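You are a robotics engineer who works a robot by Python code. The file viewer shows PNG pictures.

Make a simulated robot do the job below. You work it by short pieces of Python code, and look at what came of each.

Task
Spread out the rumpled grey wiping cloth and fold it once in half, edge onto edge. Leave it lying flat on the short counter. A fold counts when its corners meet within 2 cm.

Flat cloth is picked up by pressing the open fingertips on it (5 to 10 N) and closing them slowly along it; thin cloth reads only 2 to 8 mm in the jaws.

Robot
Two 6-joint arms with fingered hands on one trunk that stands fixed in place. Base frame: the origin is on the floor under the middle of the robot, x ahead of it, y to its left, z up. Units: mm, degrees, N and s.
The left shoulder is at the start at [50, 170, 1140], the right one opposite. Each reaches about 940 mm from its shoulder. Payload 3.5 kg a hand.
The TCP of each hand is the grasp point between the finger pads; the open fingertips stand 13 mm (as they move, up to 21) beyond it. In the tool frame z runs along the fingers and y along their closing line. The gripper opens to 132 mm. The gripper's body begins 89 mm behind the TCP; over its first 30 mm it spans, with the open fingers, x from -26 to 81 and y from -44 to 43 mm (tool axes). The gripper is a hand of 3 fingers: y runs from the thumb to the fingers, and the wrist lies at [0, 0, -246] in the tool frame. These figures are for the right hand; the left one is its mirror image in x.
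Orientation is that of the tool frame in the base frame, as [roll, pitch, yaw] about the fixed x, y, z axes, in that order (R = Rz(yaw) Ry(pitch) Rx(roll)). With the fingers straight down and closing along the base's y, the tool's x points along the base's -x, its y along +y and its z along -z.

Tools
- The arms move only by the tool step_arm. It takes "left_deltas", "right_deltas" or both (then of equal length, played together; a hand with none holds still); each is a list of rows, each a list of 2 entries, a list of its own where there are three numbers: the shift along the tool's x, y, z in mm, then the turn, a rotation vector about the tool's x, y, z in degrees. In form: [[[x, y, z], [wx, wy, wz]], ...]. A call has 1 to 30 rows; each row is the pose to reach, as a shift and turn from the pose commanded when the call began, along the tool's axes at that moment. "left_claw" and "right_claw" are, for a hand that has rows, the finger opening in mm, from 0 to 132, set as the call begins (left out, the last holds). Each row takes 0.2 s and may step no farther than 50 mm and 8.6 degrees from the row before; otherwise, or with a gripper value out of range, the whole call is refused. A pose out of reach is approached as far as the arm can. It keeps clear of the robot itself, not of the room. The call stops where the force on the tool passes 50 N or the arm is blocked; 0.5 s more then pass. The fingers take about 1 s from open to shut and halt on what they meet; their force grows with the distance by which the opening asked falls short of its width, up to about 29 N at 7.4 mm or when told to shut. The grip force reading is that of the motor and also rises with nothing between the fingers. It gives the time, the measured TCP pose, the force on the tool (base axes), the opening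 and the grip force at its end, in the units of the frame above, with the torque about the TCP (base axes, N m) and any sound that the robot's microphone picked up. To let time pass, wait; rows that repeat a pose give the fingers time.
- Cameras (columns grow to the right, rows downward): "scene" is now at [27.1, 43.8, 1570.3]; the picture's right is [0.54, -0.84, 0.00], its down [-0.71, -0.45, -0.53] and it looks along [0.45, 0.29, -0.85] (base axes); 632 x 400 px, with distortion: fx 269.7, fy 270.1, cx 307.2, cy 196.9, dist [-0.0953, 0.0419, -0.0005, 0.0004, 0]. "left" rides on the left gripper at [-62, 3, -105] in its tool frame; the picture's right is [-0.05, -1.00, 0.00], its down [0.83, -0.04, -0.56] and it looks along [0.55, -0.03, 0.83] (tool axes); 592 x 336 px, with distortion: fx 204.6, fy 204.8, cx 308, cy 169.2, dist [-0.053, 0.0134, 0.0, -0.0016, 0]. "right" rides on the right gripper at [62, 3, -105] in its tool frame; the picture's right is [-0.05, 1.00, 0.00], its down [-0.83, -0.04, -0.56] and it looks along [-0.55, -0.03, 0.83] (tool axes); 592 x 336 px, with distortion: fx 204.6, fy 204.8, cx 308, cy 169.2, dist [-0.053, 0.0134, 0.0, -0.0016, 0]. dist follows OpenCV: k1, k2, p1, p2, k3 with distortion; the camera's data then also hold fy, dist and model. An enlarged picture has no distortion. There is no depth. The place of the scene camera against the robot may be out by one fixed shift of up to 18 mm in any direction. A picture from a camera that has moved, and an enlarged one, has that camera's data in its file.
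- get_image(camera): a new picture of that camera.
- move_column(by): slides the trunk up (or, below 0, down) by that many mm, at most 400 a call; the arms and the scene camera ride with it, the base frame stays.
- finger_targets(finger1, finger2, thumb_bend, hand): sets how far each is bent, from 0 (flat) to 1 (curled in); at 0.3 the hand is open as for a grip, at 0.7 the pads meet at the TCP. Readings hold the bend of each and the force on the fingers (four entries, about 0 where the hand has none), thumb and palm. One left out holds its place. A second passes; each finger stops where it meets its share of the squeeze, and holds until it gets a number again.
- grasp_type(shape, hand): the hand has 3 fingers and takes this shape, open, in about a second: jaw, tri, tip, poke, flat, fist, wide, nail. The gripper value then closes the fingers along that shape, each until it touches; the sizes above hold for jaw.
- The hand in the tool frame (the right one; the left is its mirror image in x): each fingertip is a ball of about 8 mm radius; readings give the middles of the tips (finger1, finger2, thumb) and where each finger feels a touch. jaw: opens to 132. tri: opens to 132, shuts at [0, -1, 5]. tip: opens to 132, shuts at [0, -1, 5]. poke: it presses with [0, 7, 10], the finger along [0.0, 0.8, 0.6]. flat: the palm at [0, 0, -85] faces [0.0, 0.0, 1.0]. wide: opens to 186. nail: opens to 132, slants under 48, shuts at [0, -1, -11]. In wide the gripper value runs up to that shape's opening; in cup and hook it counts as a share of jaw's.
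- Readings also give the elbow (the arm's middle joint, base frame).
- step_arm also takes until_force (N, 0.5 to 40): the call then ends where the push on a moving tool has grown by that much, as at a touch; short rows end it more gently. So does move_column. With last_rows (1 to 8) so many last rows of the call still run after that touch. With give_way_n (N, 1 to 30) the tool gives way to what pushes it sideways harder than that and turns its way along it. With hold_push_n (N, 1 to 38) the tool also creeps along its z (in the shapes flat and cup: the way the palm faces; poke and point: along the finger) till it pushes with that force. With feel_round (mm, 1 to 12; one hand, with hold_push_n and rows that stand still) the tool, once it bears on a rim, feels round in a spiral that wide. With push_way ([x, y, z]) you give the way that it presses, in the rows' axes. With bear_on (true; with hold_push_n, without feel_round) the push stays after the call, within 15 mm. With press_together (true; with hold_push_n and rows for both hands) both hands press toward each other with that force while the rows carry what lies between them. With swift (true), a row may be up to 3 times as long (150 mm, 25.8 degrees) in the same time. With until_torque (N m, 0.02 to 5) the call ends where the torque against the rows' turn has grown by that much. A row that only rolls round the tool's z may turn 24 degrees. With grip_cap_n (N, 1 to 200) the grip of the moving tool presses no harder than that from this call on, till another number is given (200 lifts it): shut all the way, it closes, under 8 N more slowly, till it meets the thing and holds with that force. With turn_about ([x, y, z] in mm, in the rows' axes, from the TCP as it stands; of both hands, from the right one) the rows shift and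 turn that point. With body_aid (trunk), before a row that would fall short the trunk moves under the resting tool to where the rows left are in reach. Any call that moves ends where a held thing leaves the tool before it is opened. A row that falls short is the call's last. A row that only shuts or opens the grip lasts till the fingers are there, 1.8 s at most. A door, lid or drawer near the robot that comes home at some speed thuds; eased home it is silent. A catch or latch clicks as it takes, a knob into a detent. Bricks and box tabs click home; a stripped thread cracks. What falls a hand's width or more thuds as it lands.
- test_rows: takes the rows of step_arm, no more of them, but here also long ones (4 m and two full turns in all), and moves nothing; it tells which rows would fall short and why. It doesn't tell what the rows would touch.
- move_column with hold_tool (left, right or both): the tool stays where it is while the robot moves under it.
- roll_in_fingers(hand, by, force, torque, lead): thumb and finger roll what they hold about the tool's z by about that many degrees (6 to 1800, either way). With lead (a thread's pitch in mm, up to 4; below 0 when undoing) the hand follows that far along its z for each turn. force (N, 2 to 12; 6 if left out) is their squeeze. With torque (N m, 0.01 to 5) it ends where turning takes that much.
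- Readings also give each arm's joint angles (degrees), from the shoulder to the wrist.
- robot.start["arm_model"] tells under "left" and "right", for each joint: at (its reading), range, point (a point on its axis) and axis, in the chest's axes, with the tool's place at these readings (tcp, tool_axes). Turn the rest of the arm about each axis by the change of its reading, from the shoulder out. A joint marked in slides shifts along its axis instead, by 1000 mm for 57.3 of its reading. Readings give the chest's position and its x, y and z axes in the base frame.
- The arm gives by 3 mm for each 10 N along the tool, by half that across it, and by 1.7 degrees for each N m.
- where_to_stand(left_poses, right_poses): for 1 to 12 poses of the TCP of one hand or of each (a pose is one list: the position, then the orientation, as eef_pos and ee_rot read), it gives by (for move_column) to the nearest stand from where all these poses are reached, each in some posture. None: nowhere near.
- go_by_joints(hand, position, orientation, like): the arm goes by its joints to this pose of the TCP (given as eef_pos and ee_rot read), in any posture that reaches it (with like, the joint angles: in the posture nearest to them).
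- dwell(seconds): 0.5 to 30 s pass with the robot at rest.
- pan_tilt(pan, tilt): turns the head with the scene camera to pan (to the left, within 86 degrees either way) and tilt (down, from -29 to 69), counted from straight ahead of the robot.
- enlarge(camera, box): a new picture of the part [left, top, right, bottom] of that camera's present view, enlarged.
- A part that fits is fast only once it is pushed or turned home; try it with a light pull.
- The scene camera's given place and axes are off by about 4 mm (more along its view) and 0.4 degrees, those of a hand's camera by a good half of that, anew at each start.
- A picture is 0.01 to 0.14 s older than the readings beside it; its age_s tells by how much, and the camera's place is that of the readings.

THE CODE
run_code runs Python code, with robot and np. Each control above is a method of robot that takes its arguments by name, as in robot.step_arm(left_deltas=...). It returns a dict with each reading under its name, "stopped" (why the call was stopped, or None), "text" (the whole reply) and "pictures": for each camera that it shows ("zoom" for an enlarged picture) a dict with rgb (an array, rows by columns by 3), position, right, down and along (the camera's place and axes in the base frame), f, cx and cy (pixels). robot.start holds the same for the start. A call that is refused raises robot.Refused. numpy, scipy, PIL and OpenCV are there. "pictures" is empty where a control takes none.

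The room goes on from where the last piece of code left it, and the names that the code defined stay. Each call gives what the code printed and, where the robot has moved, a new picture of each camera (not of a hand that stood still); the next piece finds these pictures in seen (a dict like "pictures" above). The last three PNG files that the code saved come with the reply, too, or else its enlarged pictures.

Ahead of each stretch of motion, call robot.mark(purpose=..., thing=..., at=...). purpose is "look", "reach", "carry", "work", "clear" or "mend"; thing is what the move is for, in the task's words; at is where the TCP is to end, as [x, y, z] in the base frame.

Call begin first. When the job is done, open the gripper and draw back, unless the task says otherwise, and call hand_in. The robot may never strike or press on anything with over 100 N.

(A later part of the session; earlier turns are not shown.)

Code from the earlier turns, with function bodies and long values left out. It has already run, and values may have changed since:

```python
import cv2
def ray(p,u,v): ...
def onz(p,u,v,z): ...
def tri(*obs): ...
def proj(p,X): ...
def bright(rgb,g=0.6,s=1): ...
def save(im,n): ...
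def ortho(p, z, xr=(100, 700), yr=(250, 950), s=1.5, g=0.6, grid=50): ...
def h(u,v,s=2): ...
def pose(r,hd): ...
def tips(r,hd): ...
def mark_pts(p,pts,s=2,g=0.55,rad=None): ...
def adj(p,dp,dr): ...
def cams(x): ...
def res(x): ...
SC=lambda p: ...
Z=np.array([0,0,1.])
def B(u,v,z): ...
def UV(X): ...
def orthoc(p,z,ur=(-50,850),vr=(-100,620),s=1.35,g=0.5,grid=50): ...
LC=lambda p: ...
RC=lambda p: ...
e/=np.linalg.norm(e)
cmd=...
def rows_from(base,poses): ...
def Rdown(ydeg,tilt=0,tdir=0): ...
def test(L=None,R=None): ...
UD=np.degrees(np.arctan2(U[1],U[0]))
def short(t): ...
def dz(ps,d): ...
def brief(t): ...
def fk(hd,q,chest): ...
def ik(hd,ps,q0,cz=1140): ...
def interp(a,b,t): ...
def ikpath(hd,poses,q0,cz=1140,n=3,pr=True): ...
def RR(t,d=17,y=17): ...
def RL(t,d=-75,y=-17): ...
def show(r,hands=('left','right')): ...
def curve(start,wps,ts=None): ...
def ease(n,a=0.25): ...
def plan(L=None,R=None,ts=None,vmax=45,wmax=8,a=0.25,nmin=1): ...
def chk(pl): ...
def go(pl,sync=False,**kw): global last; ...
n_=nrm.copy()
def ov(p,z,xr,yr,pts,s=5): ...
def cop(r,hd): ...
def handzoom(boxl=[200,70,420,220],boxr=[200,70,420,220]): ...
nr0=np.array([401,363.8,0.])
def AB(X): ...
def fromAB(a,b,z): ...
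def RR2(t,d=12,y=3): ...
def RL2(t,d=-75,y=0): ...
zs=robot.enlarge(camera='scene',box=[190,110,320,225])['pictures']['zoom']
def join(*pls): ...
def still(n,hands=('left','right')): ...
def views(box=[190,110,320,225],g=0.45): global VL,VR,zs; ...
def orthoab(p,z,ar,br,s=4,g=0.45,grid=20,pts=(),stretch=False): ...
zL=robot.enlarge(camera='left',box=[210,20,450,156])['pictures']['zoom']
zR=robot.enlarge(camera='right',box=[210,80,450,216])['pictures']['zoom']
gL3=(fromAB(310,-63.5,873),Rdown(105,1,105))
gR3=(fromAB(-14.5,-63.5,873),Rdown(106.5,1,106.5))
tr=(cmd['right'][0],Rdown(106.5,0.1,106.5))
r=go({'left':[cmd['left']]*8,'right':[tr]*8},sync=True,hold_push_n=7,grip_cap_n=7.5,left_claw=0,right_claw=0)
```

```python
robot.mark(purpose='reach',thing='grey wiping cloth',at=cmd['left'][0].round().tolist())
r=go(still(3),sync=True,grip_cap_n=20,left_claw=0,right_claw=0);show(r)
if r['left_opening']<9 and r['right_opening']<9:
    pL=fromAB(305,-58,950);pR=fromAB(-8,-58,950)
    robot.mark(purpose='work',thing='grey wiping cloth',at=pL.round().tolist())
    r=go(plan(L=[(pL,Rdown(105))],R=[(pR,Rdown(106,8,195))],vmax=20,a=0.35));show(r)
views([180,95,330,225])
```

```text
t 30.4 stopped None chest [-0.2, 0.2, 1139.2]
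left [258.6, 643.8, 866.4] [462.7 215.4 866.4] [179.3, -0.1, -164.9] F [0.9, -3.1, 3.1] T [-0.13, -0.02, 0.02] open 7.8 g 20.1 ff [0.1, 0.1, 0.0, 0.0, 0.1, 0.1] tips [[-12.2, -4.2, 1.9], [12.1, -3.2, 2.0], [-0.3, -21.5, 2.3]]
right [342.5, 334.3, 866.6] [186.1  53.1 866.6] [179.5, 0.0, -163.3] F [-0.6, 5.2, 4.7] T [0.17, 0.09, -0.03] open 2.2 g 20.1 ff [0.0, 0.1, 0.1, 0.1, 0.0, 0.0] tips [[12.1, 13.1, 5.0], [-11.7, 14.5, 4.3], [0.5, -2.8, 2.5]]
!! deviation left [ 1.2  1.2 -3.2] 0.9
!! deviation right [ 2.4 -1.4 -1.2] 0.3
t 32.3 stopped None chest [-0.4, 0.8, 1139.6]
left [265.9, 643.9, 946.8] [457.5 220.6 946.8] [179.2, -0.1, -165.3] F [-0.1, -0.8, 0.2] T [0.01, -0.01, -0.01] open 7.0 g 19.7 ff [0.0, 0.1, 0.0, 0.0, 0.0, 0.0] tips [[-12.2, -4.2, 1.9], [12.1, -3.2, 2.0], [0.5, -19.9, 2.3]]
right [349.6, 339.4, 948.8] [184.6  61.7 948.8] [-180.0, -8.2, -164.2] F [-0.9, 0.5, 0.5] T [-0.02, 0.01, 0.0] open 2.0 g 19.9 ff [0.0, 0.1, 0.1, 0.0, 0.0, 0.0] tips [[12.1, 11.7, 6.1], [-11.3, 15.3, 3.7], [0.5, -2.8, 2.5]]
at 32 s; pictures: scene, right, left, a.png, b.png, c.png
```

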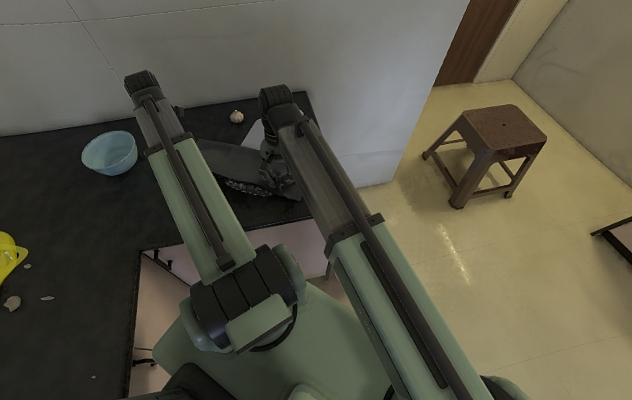

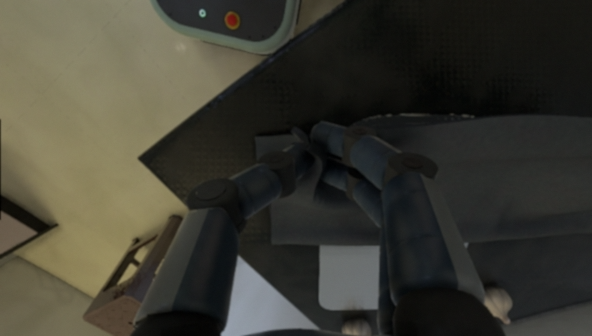

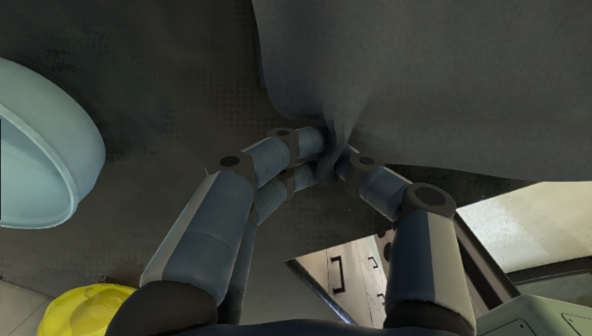

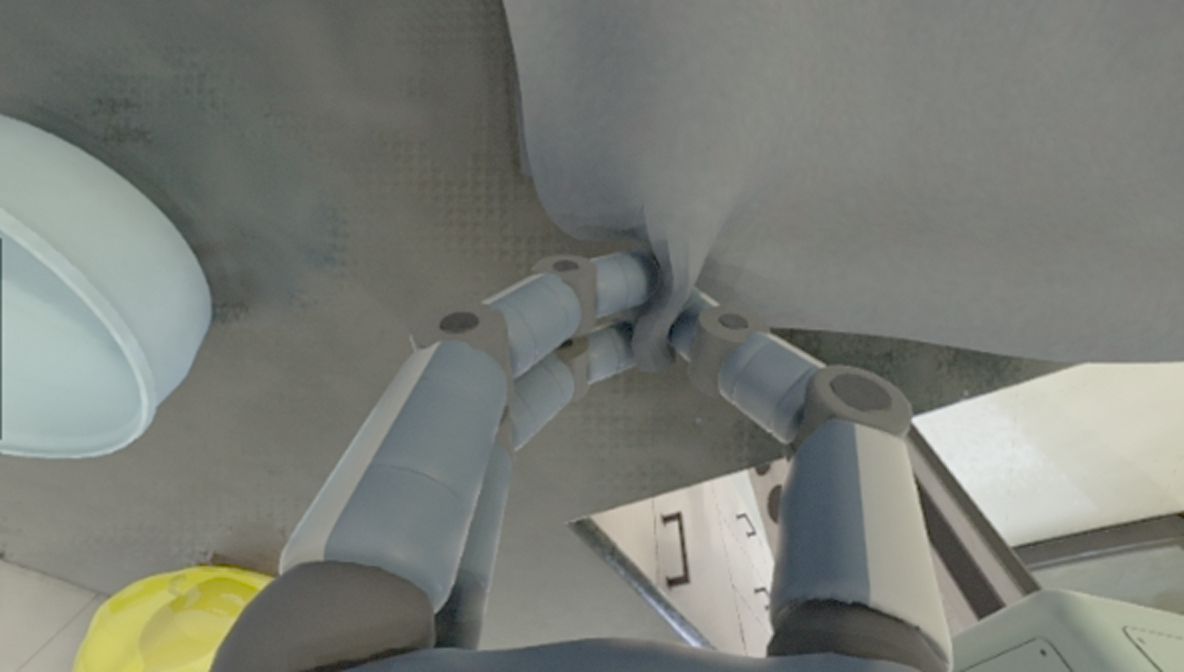

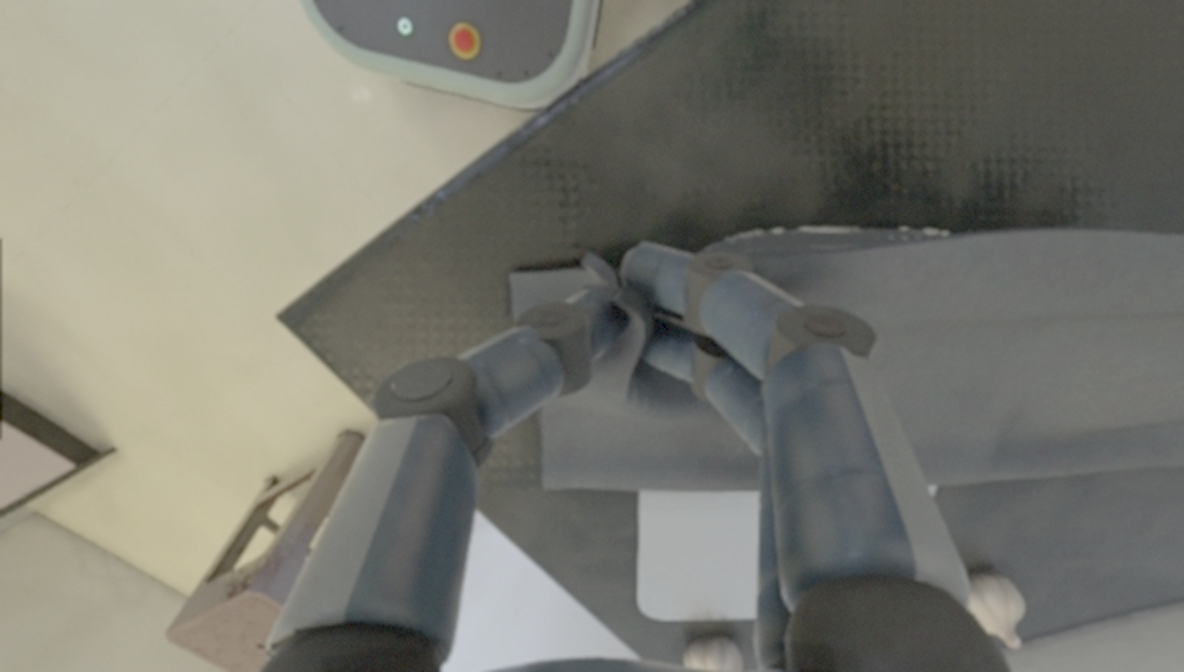

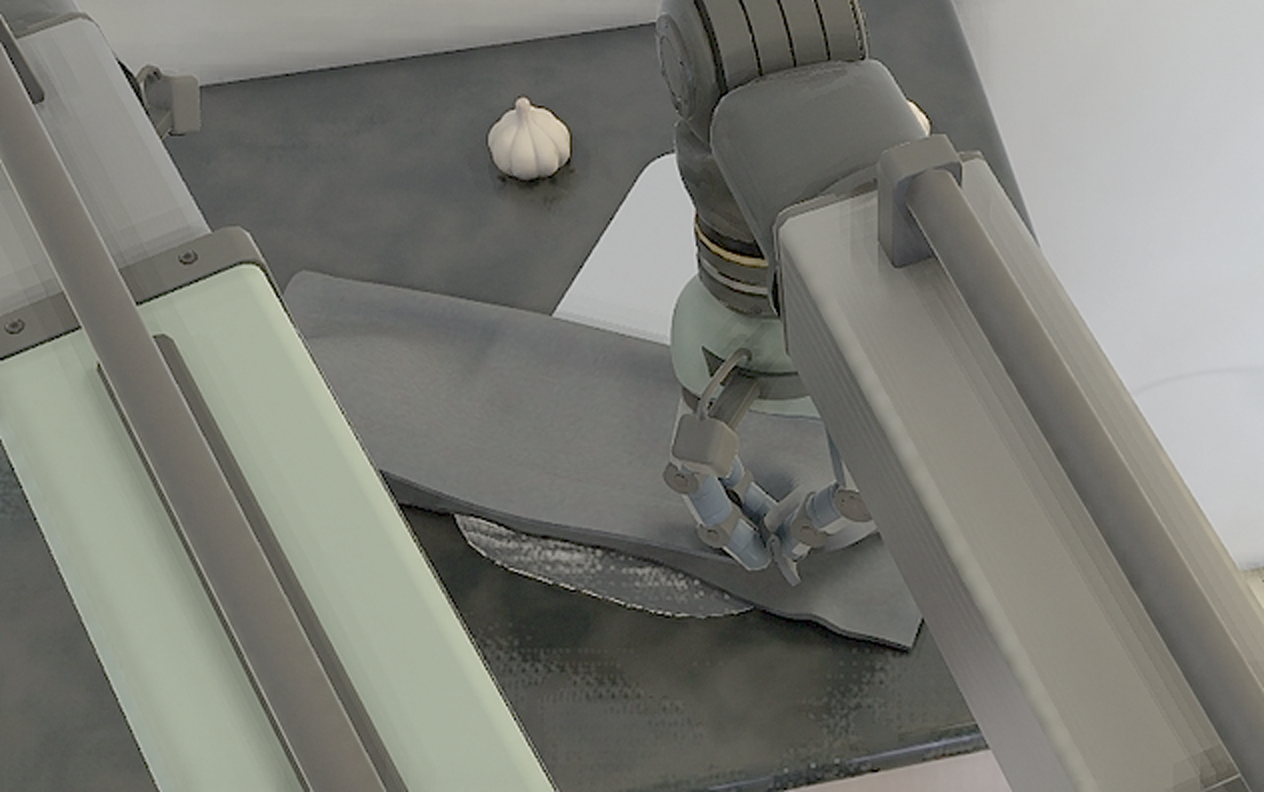

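```python
robot.mark(purpose='work',thing='grey wiping cloth',at=(pose(last,'left')[0]+80*Z).round().tolist())
r=robot.move_column(by=80);last=r;show(r)
cmd['left']=pose(r,'left');cmd['right']=pose(r,'right')
offL=np.array([0,-12,6.]);offR=np.array([0,5,6.])
PH=UD-90
def pair(u,v,phi,z,tR,tL,dR=17,dL=-50,D=303,du=0,dzl=0):
    c=B(u,v,z);d=np.array([np.cos(np.radians(phi)),np.sin(np.radians(phi)),0]);f=np.array([-d[1],d[0],0])
    RRr=Rdown(phi+dR,tR,phi+90+dR);RLl=Rdown(phi,tL,phi+90+dL)
    return (c+d*D/2+f*du+Z*dzl-RLl.apply(offL),RLl),(c-d*D/2-RRr.apply(offR),RRr)
pl_=cmd['left'][0]+cmd['left'][1].apply(offL);pr_=cmd['right'][0]+cmd['right'][1].apply(offR)
print(UV(pl_),UV(pr_),UV((pl_+pr_)/2),np.linalg.norm(pl_-pr_))
W=[pair(335,150,102,1130,35,3,dR=3),pair(375,175,88,1215,70,8,dR=8,du=5),pair(450,200,66,1228,90,14,dR=13,du=15),pair(523,212,PH,1228,95,18,dR=17,du=28)]
for w in W: print(UV(w[0][0]),UV(w[1][0]))
pl=plan(L=[w[0] for w in W],R=[w[1] for w in W],ts=[0,1,2,3,4],vmax=32,a=0.2)
print(len(pl['left']),chk(pl))
print([round(float(np.linalg.norm(a[0]+a[1].apply(offL)-b[0]-b[1].apply(offR)))) for a,b in zip(pl['left'],pl['right'])])
```

```text
t 33.9 stopped None chest [-0.1, 0.9, 1220.5]
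left [266.1, 643.4, 1026.2] [ 457.   220.4 1026.2] [179.2, -0.1, -165.3] F [0.6, -0.9, 0.4] T [-0.03, 0.01, 0.02] open 7.0 g 20.2 ff [0.0, 0.0, 0.0, 0.0, 0.0, 0.1] tips [[-12.2, -4.2, 1.9], [12.1, -3.2, 2.0], [0.5, -19.9, 2.3]]
right [349.9, 340.3, 1026.9] [ 185.    62.6 1026.9] [-180.0, -8.1, -164.2] F [-0.5, 1.5, -1.1] T [0.07, 0.04, 0.03] open 2.0 g 19.8 ff [0.0, 0.1, 0.1, 0.1, 0.0, 0.0] tips [[12.1, 11.7, 6.1], [-11.3, 15.3, 3.7], [0.5, -2.8, 2.5]]
[ 446.8  214.2 1020. ] [ 189.8   64.3 1021. ] [ 318.3  139.3 1020.5] 297.56465080096575
[ 470.9  240.4 1136.5] [ 202.7   66.6 1134.9]
[ 488.1  292.2 1222.2] [ 265.3   64.3 1217.1]
[ 519.6  347.1 1236. ] [ 389.4   57.2 1228. ]
[ 549.5  373.7 1236.5] [ 515.8   57.5 1227.5]
24 right row 5, 6, 7, 8, 9, 10, 11, 12, 13, 14, 15, 16, 17, 18, 19, 20, 21, 22 joint 5 at its end (1 is at the shoulder); short by 11.0 mm and 3.0 degrees
[298, 299, 300, 301, 301, 302, 303, 303, 303, 303, 303, 303, 303, 302, 303, 303, 303, 303, 303, 304, 304, 304, 304, 304]
at 34 s; pictures: scene, right, left
```

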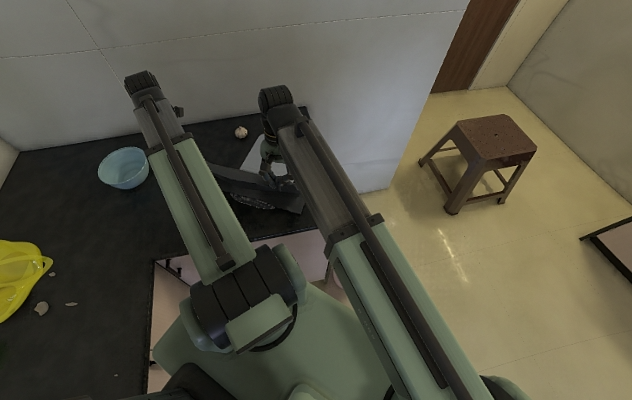

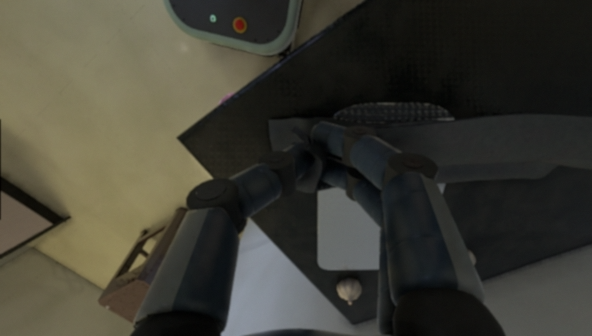

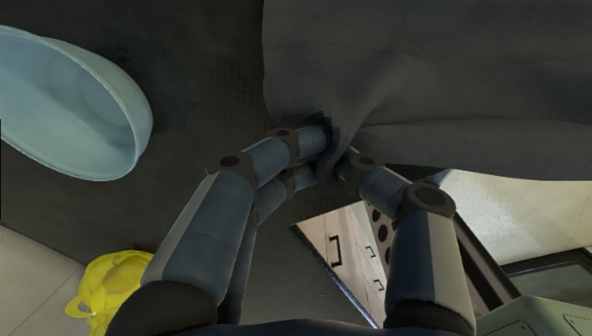

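```python
def pair(u,v,phi,z,tR,tL,dR=17,dL=-50,D=303,du=0,dzl=0,tdR=None):
    c=B(u,v,z);d=np.array([np.cos(np.radians(phi)),np.sin(np.radians(phi)),0]);f=np.array([-d[1],d[0],0])
    RRr=Rdown(phi+dR,tR,phi+90+dR if tdR is None else tdR);RLl=Rdown(phi,tL,phi+90+dL)
    return (c+d*D/2+f*du+Z*dzl-RLl.apply(offL),RLl),(c-d*D/2-RRr.apply(offR),RRr)
W=[pair(335,150,101,1130,15,3,dR=-8,tdR=160),pair(375,175,88,1215,48,8,dR=-15,du=5,tdR=152),pair(450,200,66,1228,82,14,dR=-2,du=15,tdR=150),pair(523,212,PH,1228,95,18,dR=17,du=28)]
ikpath('right',[w[1] for w in W],last['right_joint angles'],1220)
pl=plan(L=[w[0] for w in W],R=[w[1] for w in W],ts=[0,1,2,3,4],vmax=32,a=0.2)
print(len(pl['left']),chk(pl))
```

```text
right [ -56.  104.   12.   15. -107.  -33.] slide 11.9 wrist [ 147.2   87.6 1372.9]
right [ -50.  105.   13.   50. -108.   -8.] slide 13.0 wrist [  91.2  111.6 1382.9]
right [-56.  94.  13.  82. -95.  -1.] slide 12.5 wrist [ 154.2  115.4 1262.7]
right [-66.  89.  15.  95. -87.  -2.] slide 15.1 wrist [ 281.5  129.1 1206. ]
27 OK
at 34 s; pictures: scene
```

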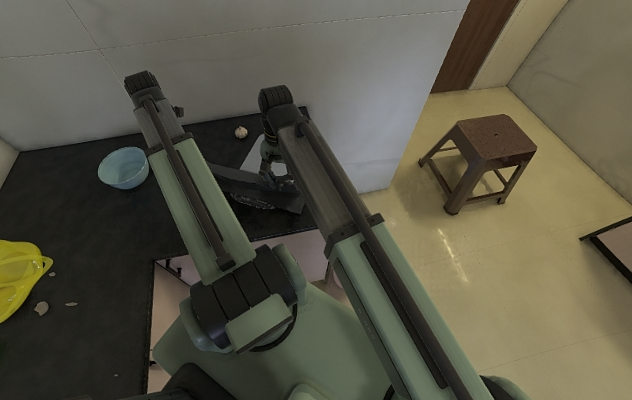

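```python
robot.mark(purpose='carry',thing='grey wiping cloth',at=pl['left'][-1][0].round().tolist())
r=go(pl);show(r)
views([110,40,360,260])
```

```text
!! deviation left [-2.9  1.4  0.4] 0.4
t 40.0 stopped None chest [-0.1, 1.3, 1220.5]
left [304.5, 819.1, 1236.9] [ 552.6  372.7 1236.9] [166.3, -11.2, 137.1] F [-3.2, -3.5, -0.9] T [-0.04, 0.07, 0.03] open 6.6 g 20.5 ff [0.0, 0.0, 0.0, 0.0, 0.1, 0.0] tips [[-11.6, -2.9, 3.5], [12.1, -3.2, 2.0], [-0.8, -18.2, 3.2]]
right [110.3, 569.9, 1229.8] [ 516.8   58.8 1229.8] [-0.8, -85.0, -26.7] F [3.0, 3.6, -0.8] T [-0.02, -0.01, -0.13] open 2.0 g 20.3 ff [0.0, 0.0, 0.1, 0.0, 0.0, 0.0] tips [[11.7, 12.7, 6.6], [-11.5, 16.5, 4.0], [-0.1, -1.1, 1.5]]
at 40 s; pictures: scene, right, left, a.png, b.png, c.png
```

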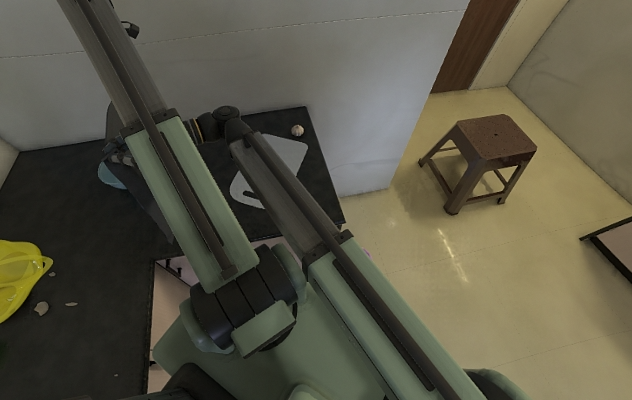

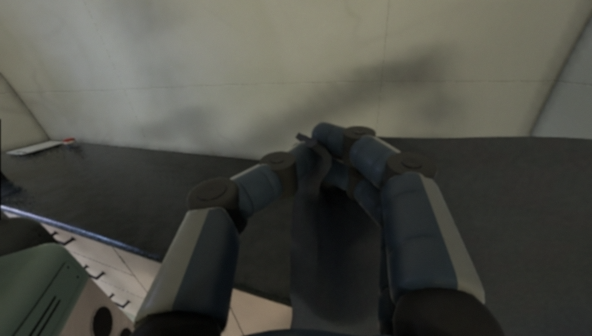

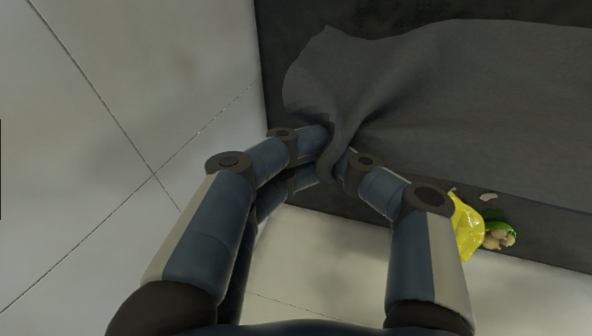

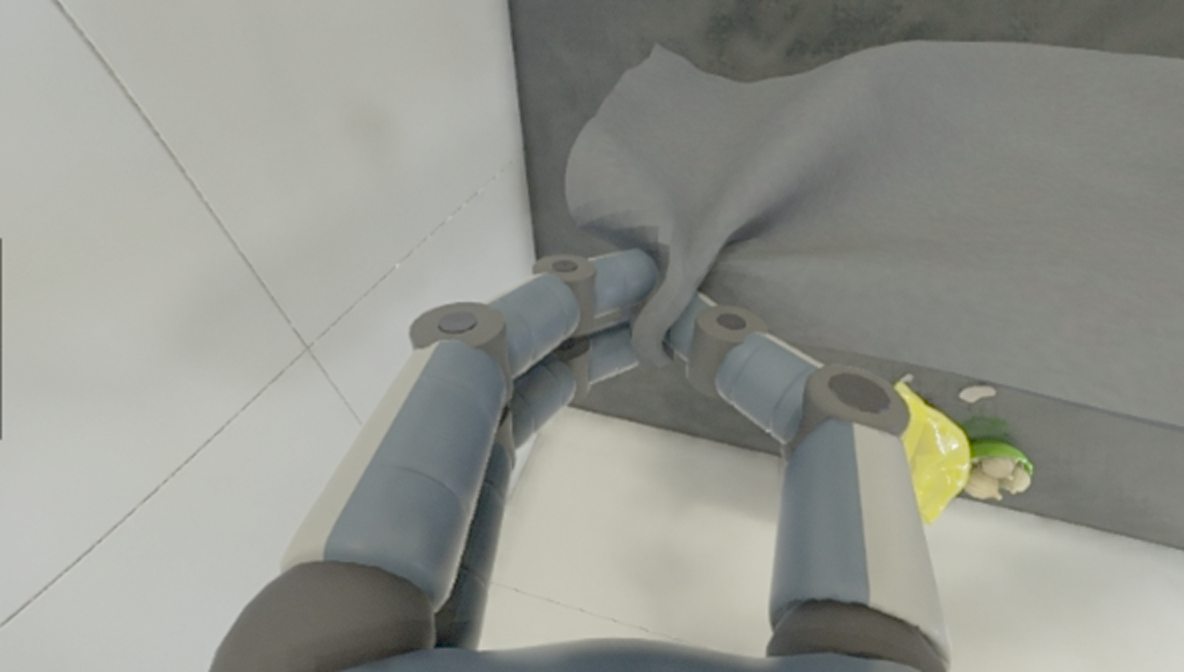

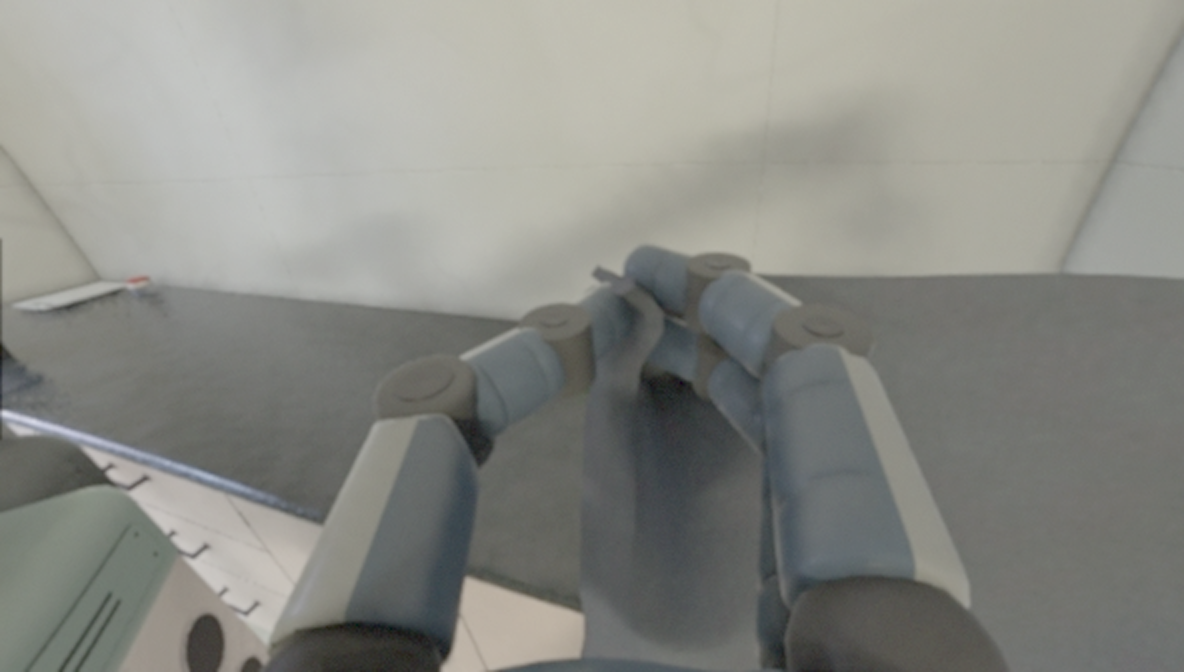

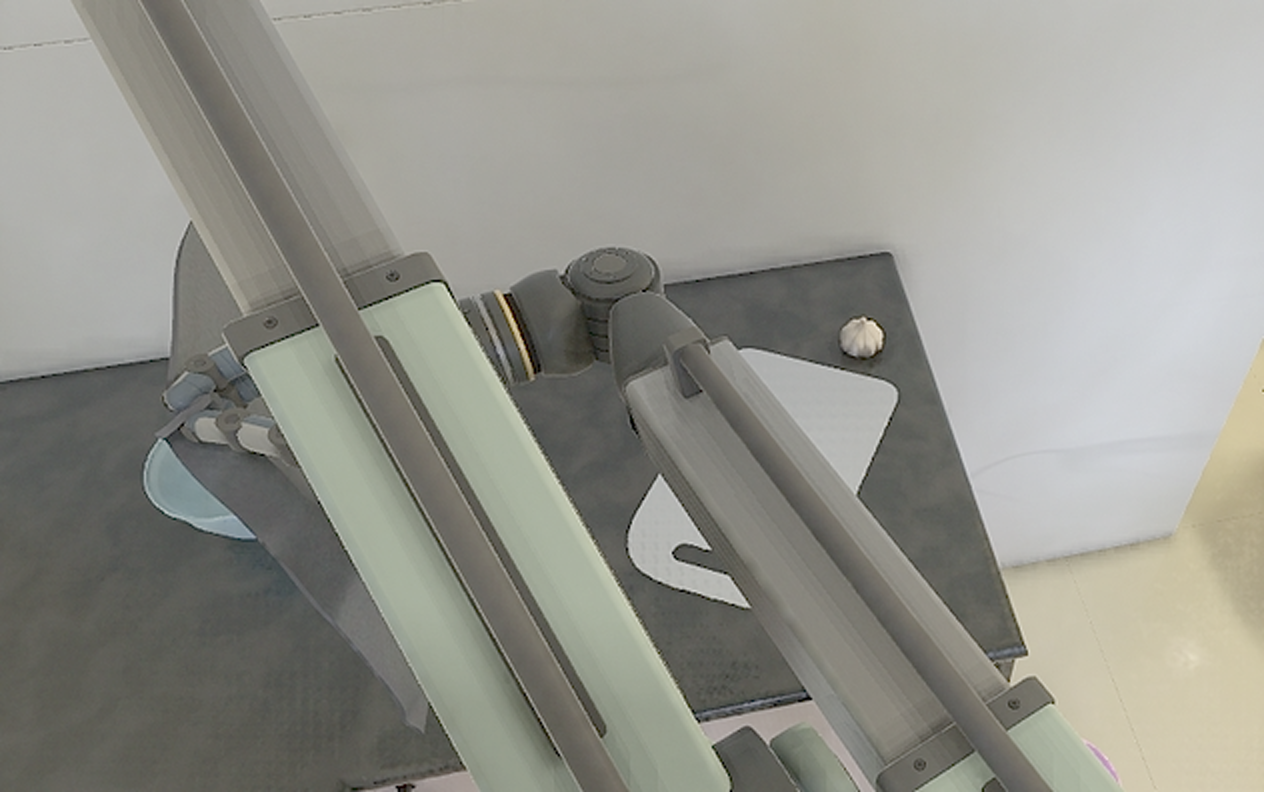

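```python
for z in (850,870,890,910):
    print(z,UV(onz(VL,*h(657,44),z)),UV(onz(SC(zs),*h(420,730),z)),UV(onz(VL,*h(920,41),z)),UV(onz(VL,*h(1180,58),z)))
zz1=robot.enlarge(camera='scene',box=[130,190,220,265])['pictures']['zoom']
zz2=robot.enlarge(camera='left',box=[270,0,450,100])['pictures']['zoom']
save(bright(zz1['rgb'],0.45,2),'a.png');save(bright(zz2['rgb'],0.45,2),'b.png')
```

```text
850 [540.6 428.8 850. ] [557.9  32.4 850. ] [518.7 198.1 850. ] [516.7   7.5 850. ]
870 [537.6 425.6 870. ] [549.2  22.1 870. ] [516.6 204.7 870. ] [514.7  22.1 870. ]
890 [534.7 422.4 890. ] [540.4  11.7 890. ] [514.6 211.2 890. ] [512.8  36.7 890. ]
910 [531.7 419.2 910. ] [531.6   1.3 910. ] [512.6 217.7 910. ] [510.8  51.2 910. ]
at 41 s; pictures: a.png, b.png
```

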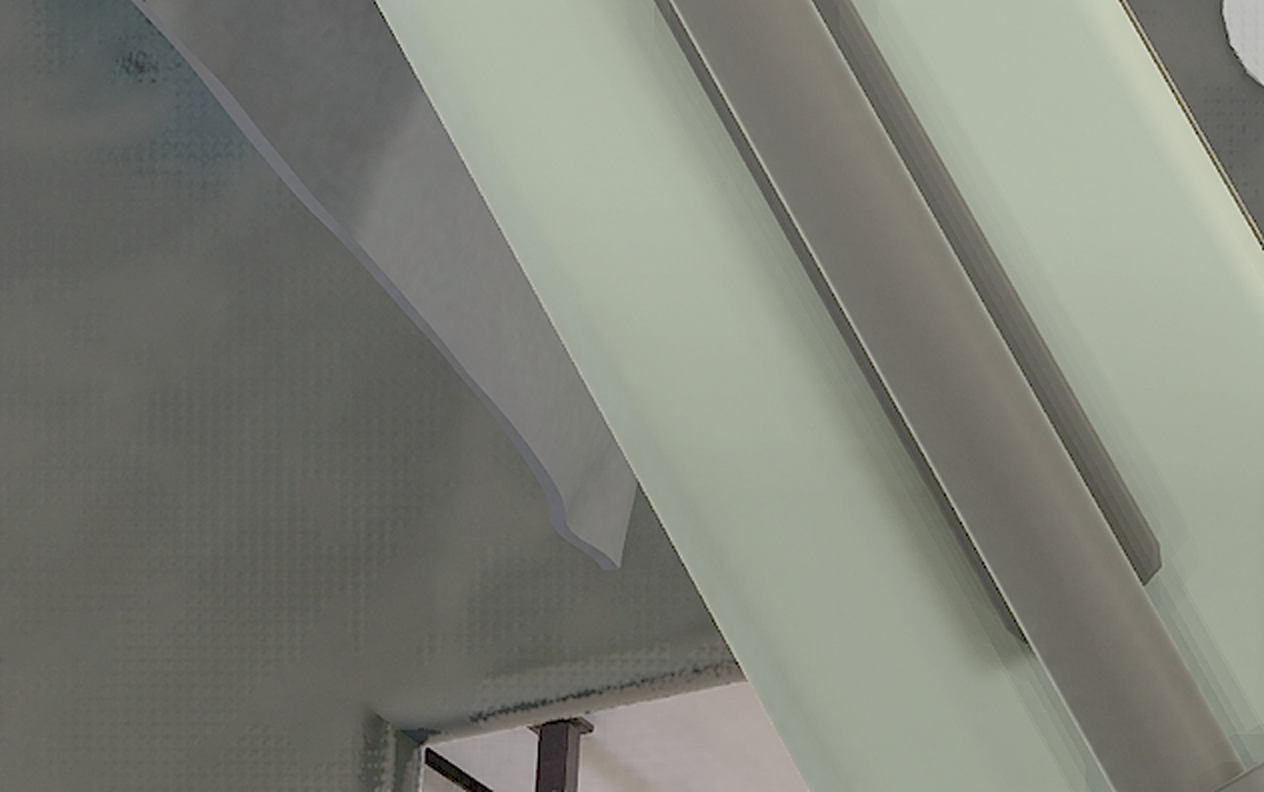

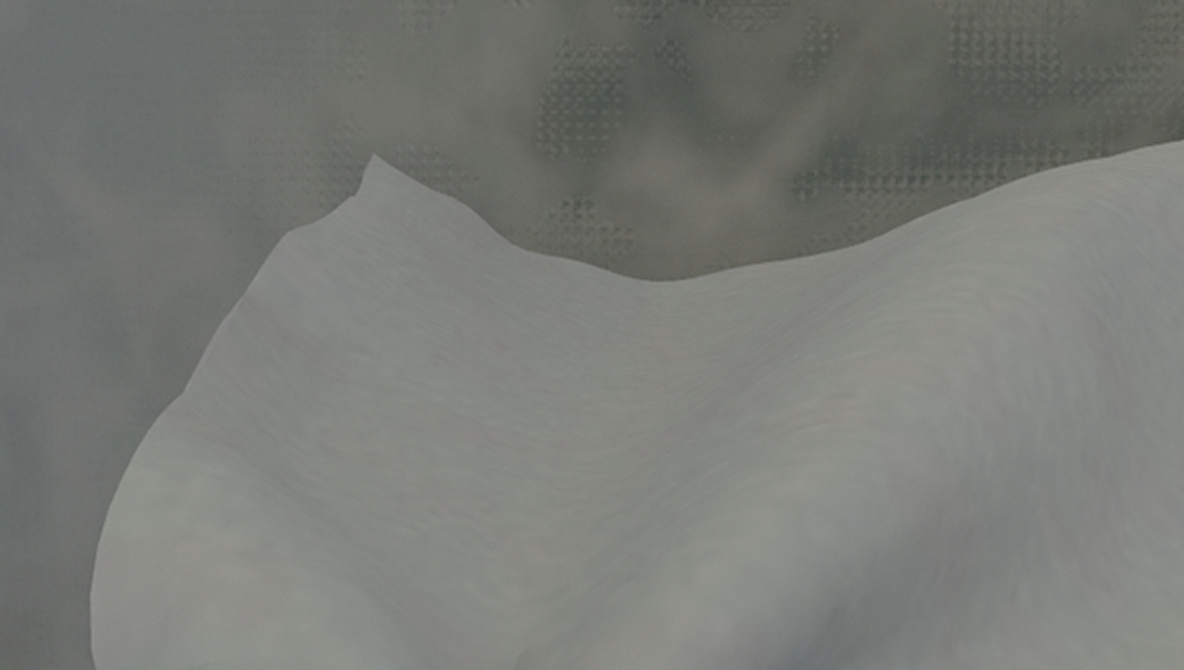

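```python
def lay(x,hh,tR,tL=18,v=205,du=28,dR=17,dzl=0,D=296,dL=-50): return pair(523-x,v,PH,851+hh,tR,tL,dR=dR,du=du,dzl=dzl,D=D,dL=dL)
W=[lay(10,346,95),lay(44,312,94),lay(110,254,90),lay(190,180,82,dR=15),lay(265,104,74,dR=13,dL=-35),lay(308,52,70,tL=22,dR=12,dzl=-2,dL=-25),lay(322,29,68,tL=25,dR=12,dzl=-4,dL=-20)]
ts=[0,55,110,200,310,415,485,520]
pl=plan(L=[w[0] for w in W],R=[w[1] for w in W],ts=ts,vmax=24,a=0.15)
print(len(pl['left']),chk(pl),UV(W[-1][0][0]),UV(W[-1][1][0]))
if chk(pl)=='OK' and len(pl['left'])<=30:
    robot.mark(purpose='work',thing='grey wiping cloth',at=pl['left'][-1][0].round().tolist())
    r=go(pl);show(r)
    views([130,100,340,260])
```

```text
26 OK [226.3 364.  883.2] [194.5  53.3 882.2]
t 46.9 stopped None chest [0.4, 0.6, 1220.5]
left [532.2, 584.5, 885.7] [225.8 364.6 885.7] [170.9, -22.9, 137.4] F [-1.3, -1.3, 0.1] T [-0.02, 0.01, 0.06] open 6.0 g 20.2 ff [0.0, 0.1, 0.0, 0.0, 0.0, 0.1] tips [[-11.6, -2.9, 3.5], [12.1, -3.2, 2.0], [-0.8, -18.2, 3.2]]
right [336.7, 340.1, 884.2] [194.3  53.2 884.2] [180.0, -68.1, 147.6] F [0.4, 1.6, -0.8] T [0.02, -0.03, 0.01] open 1.8 g 20.0 ff [0.1, 0.0, 0.0, 0.0, 0.0, 0.0] tips [[12.8, 11.3, 6.9], [-11.3, 16.2, 5.2], [-0.1, -1.1, 1.5]]
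at 47 s; pictures: scene, right, left, a.png, b.png, c.png
```

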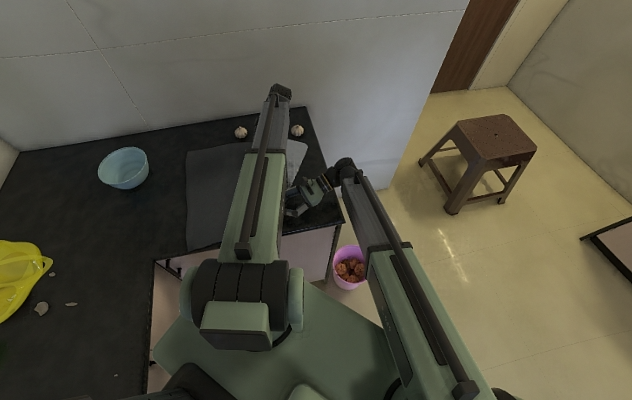

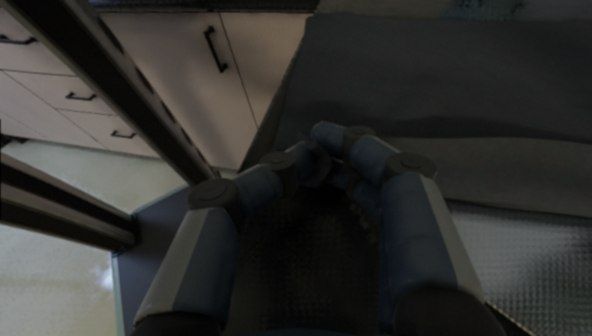

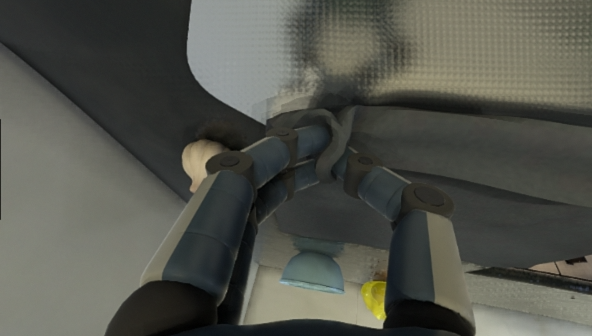

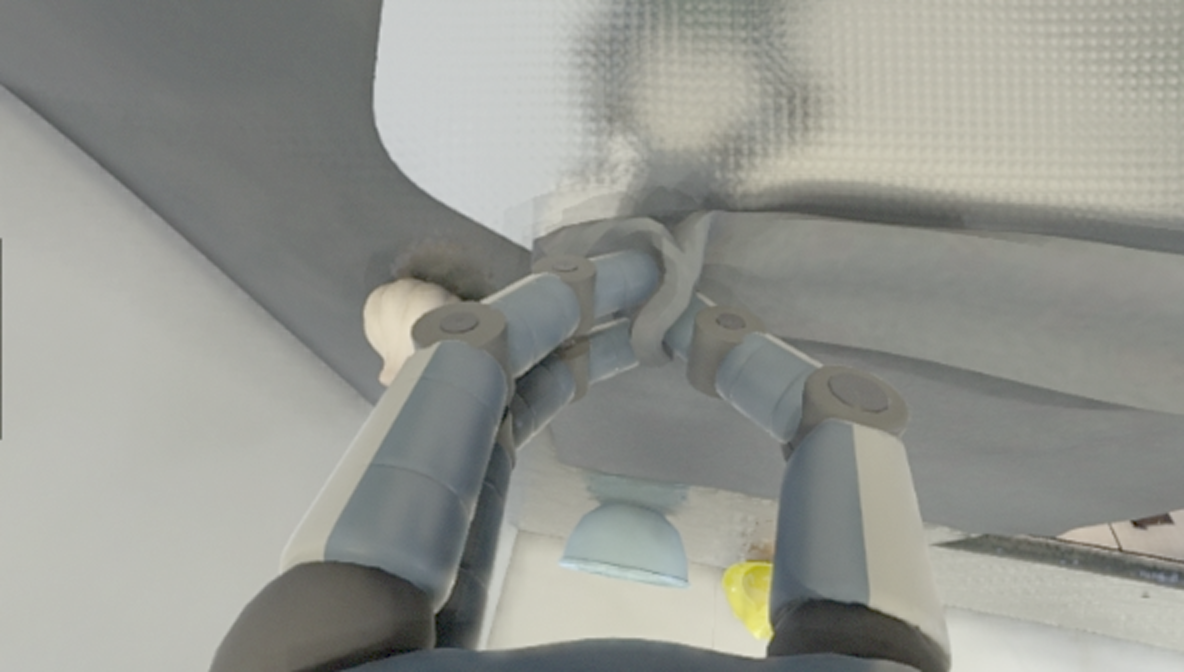

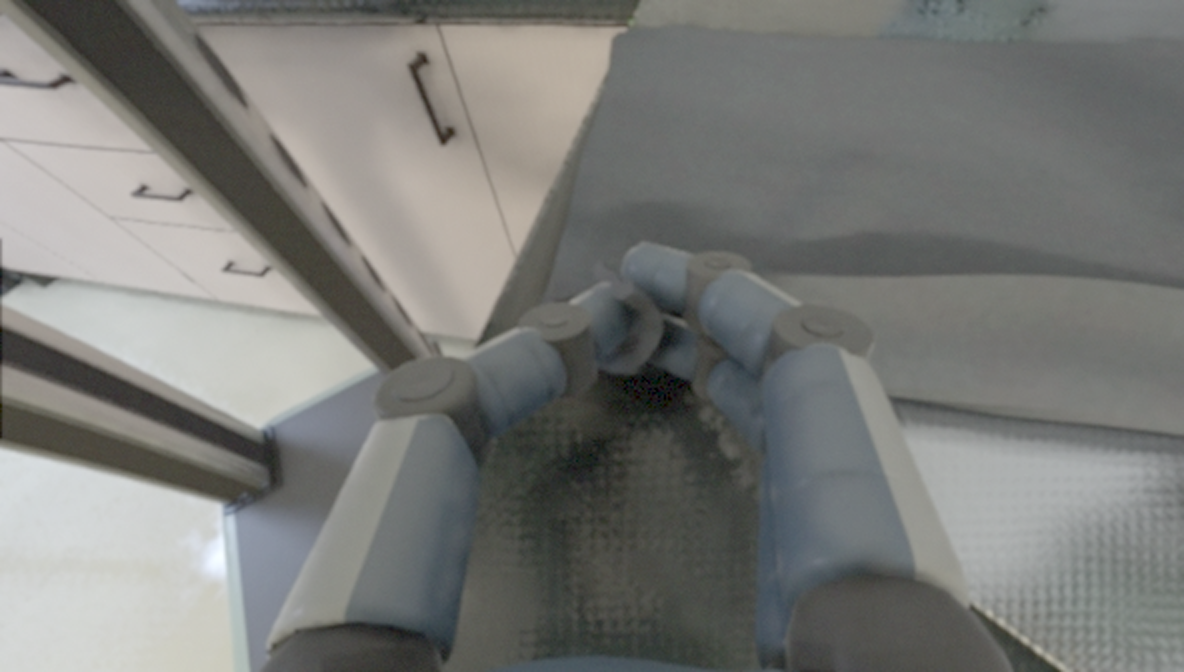

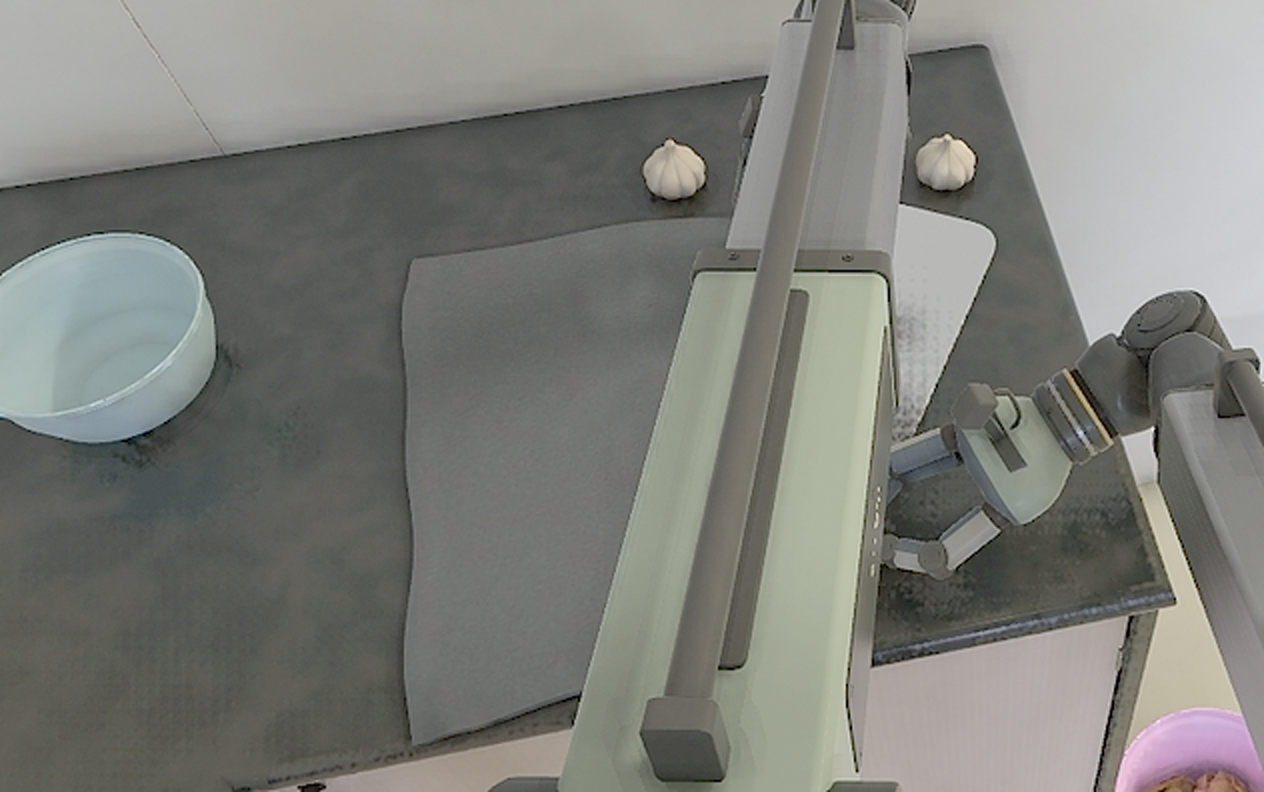

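```python
zsp=robot.enlarge(camera='scene',box=[160,125,280,262])['pictures']['zoom']
save(orthoc(SC(zsp),852,ur=(150,620),vr=(-50,500),s=2,g=0.45,grid=20),'a.png')
za_=robot.enlarge(camera='scene',box=[165,135,225,173])['pictures']['zoom']
zb_=robot.enlarge(camera='scene',box=[165,225,225,263])['pictures']['zoom']
save(np.hstack([bright(za_['rgb'],0.45),bright(zb_['rgb'],0.45)]),'b.png')
zr_=robot.enlarge(camera='right',box=[270,0,390,68])['pictures']['zoom']
zl_=robot.enlarge(camera='left',box=[240,190,360,258])['pictures']['zoom']
save(np.hstack([bright(zl_['rgb'],0.45),bright(zr_['rgb'],0.45)]),'c.png')
```

```text
at 47 s; pictures: a.png, b.png, c.png
```

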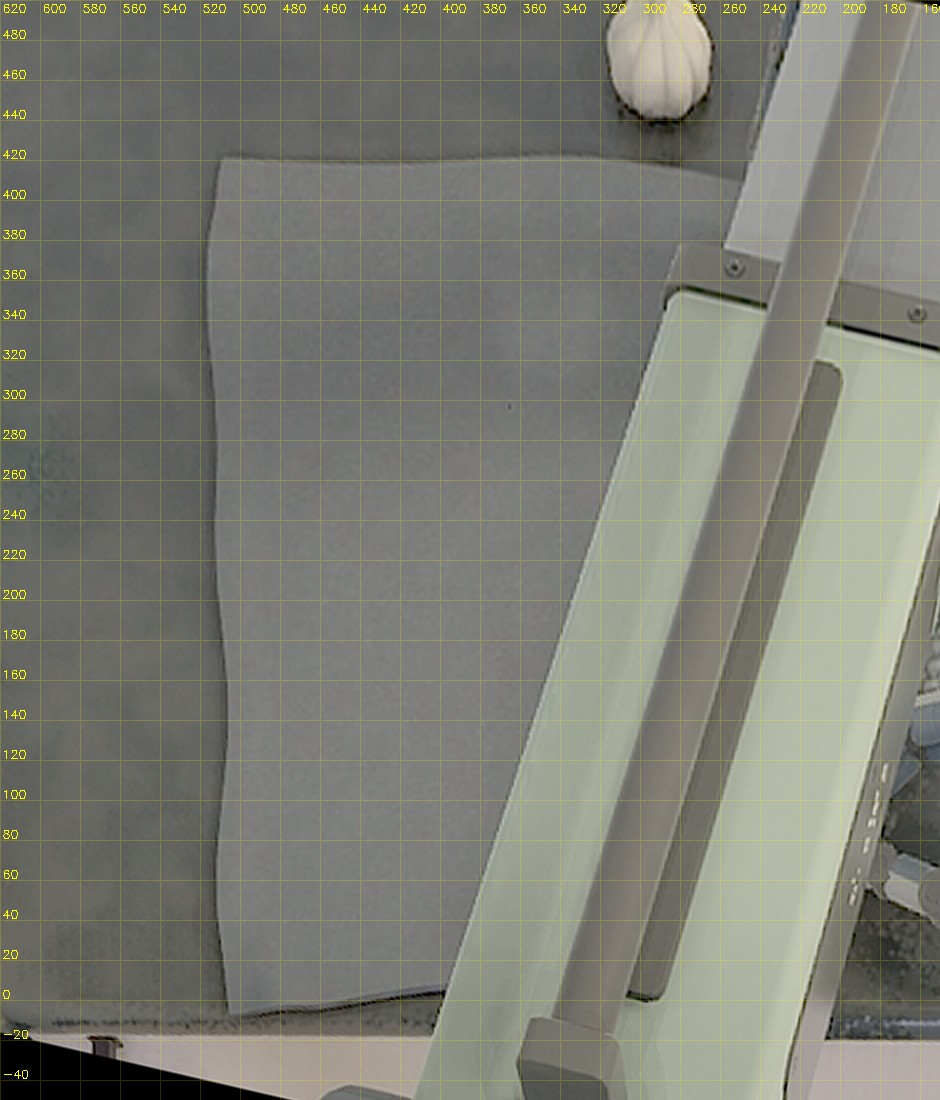

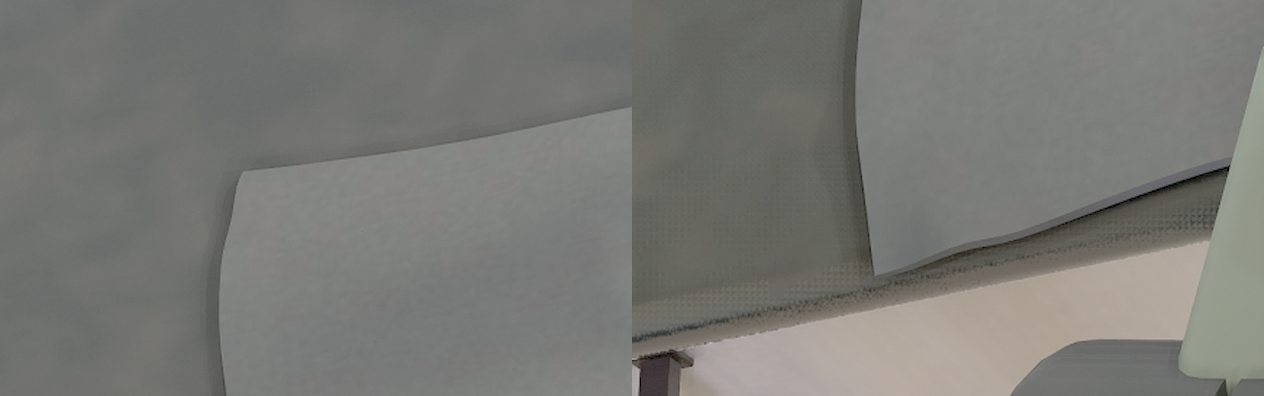

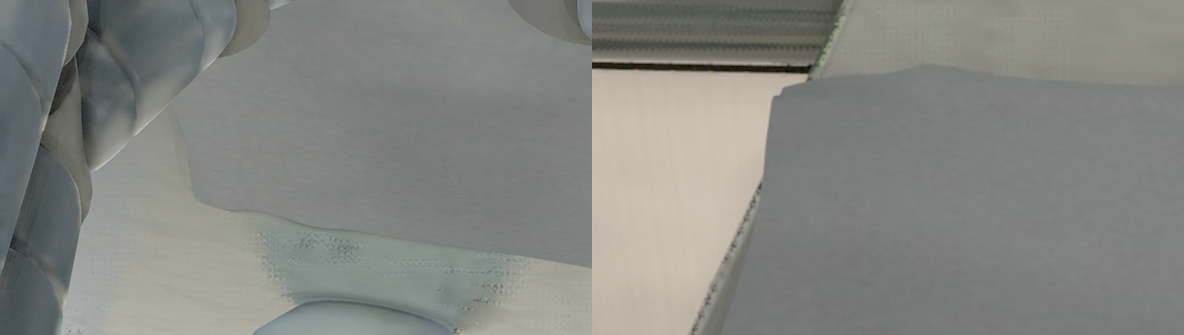

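```python
cb,eb=tri((SC(za_),243,171),(zl_,194,200));cf,ef=tri((SC(zb_),875-632,275),(zr_,776-592,96))
print(UV(cb),eb,UV(cf),ef)
for z in(850,853,856):print(z,UV(onz(SC(za_),243,171,z)),UV(onz(SC(zb_),875-632,275,z)))
print('curl',[UV(onz(VL,*h(*q),865)) for q in[(560,232),(760,212),(900,220),(1180,252)]],[UV(onz(VR,*h(*q),865)) for q in[(900,400),(1180,437)]])
for z in(875,885):print('edge',z,[UV(onz(VL,*h(*q),z)) for q in[(780,340),(950,368),(1180,413)]],[UV(onz(VR,*h(*q),z)) for q in[(780,275),(1000,276),(1180,288)]])
hz=handzoom([240,80,400,200],[260,100,400,210])
```

```text
[507.7 419.6 853.5] [0.1, 0.1] [504.4  -8.3 852.3] [1.0, 1.0]
850 [508.9 423.  850. ] [505.8  -6.1 850. ]
853 [507.8 419.9 853. ] [504.7  -7.5 853. ]
856 [506.7 416.9 856. ] [503.6  -8.9 856. ]
curl [array([214. , 385.6, 865. ]), array([197.7, 329.9, 865. ]), array([194.3, 295.2, 865. ]), array([192.7, 228.3, 865. ])] [array([192.5, 142.9, 865. ]), array([193.1, 220.4, 865. ])]
edge 875 [array([239.1, 311.1, 875. ]), array([240.6, 253.8, 875. ]), array([246.8, 173.2, 875. ])] [array([229.9, 104.8, 875. ]), array([241.5, 180.6, 875. ]), array([244.6, 237.2, 875. ])]
edge 885 [array([225.5, 316.3, 885. ]), array([226.9, 266. , 885. ]), array([232.3, 195.3, 885. ])] [array([220. , 101.8, 885. ]), array([230.4, 170.4, 885. ]), array([233.2, 221.7, 885. ])]
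at 47 s; pictures: a.png, b.png
```

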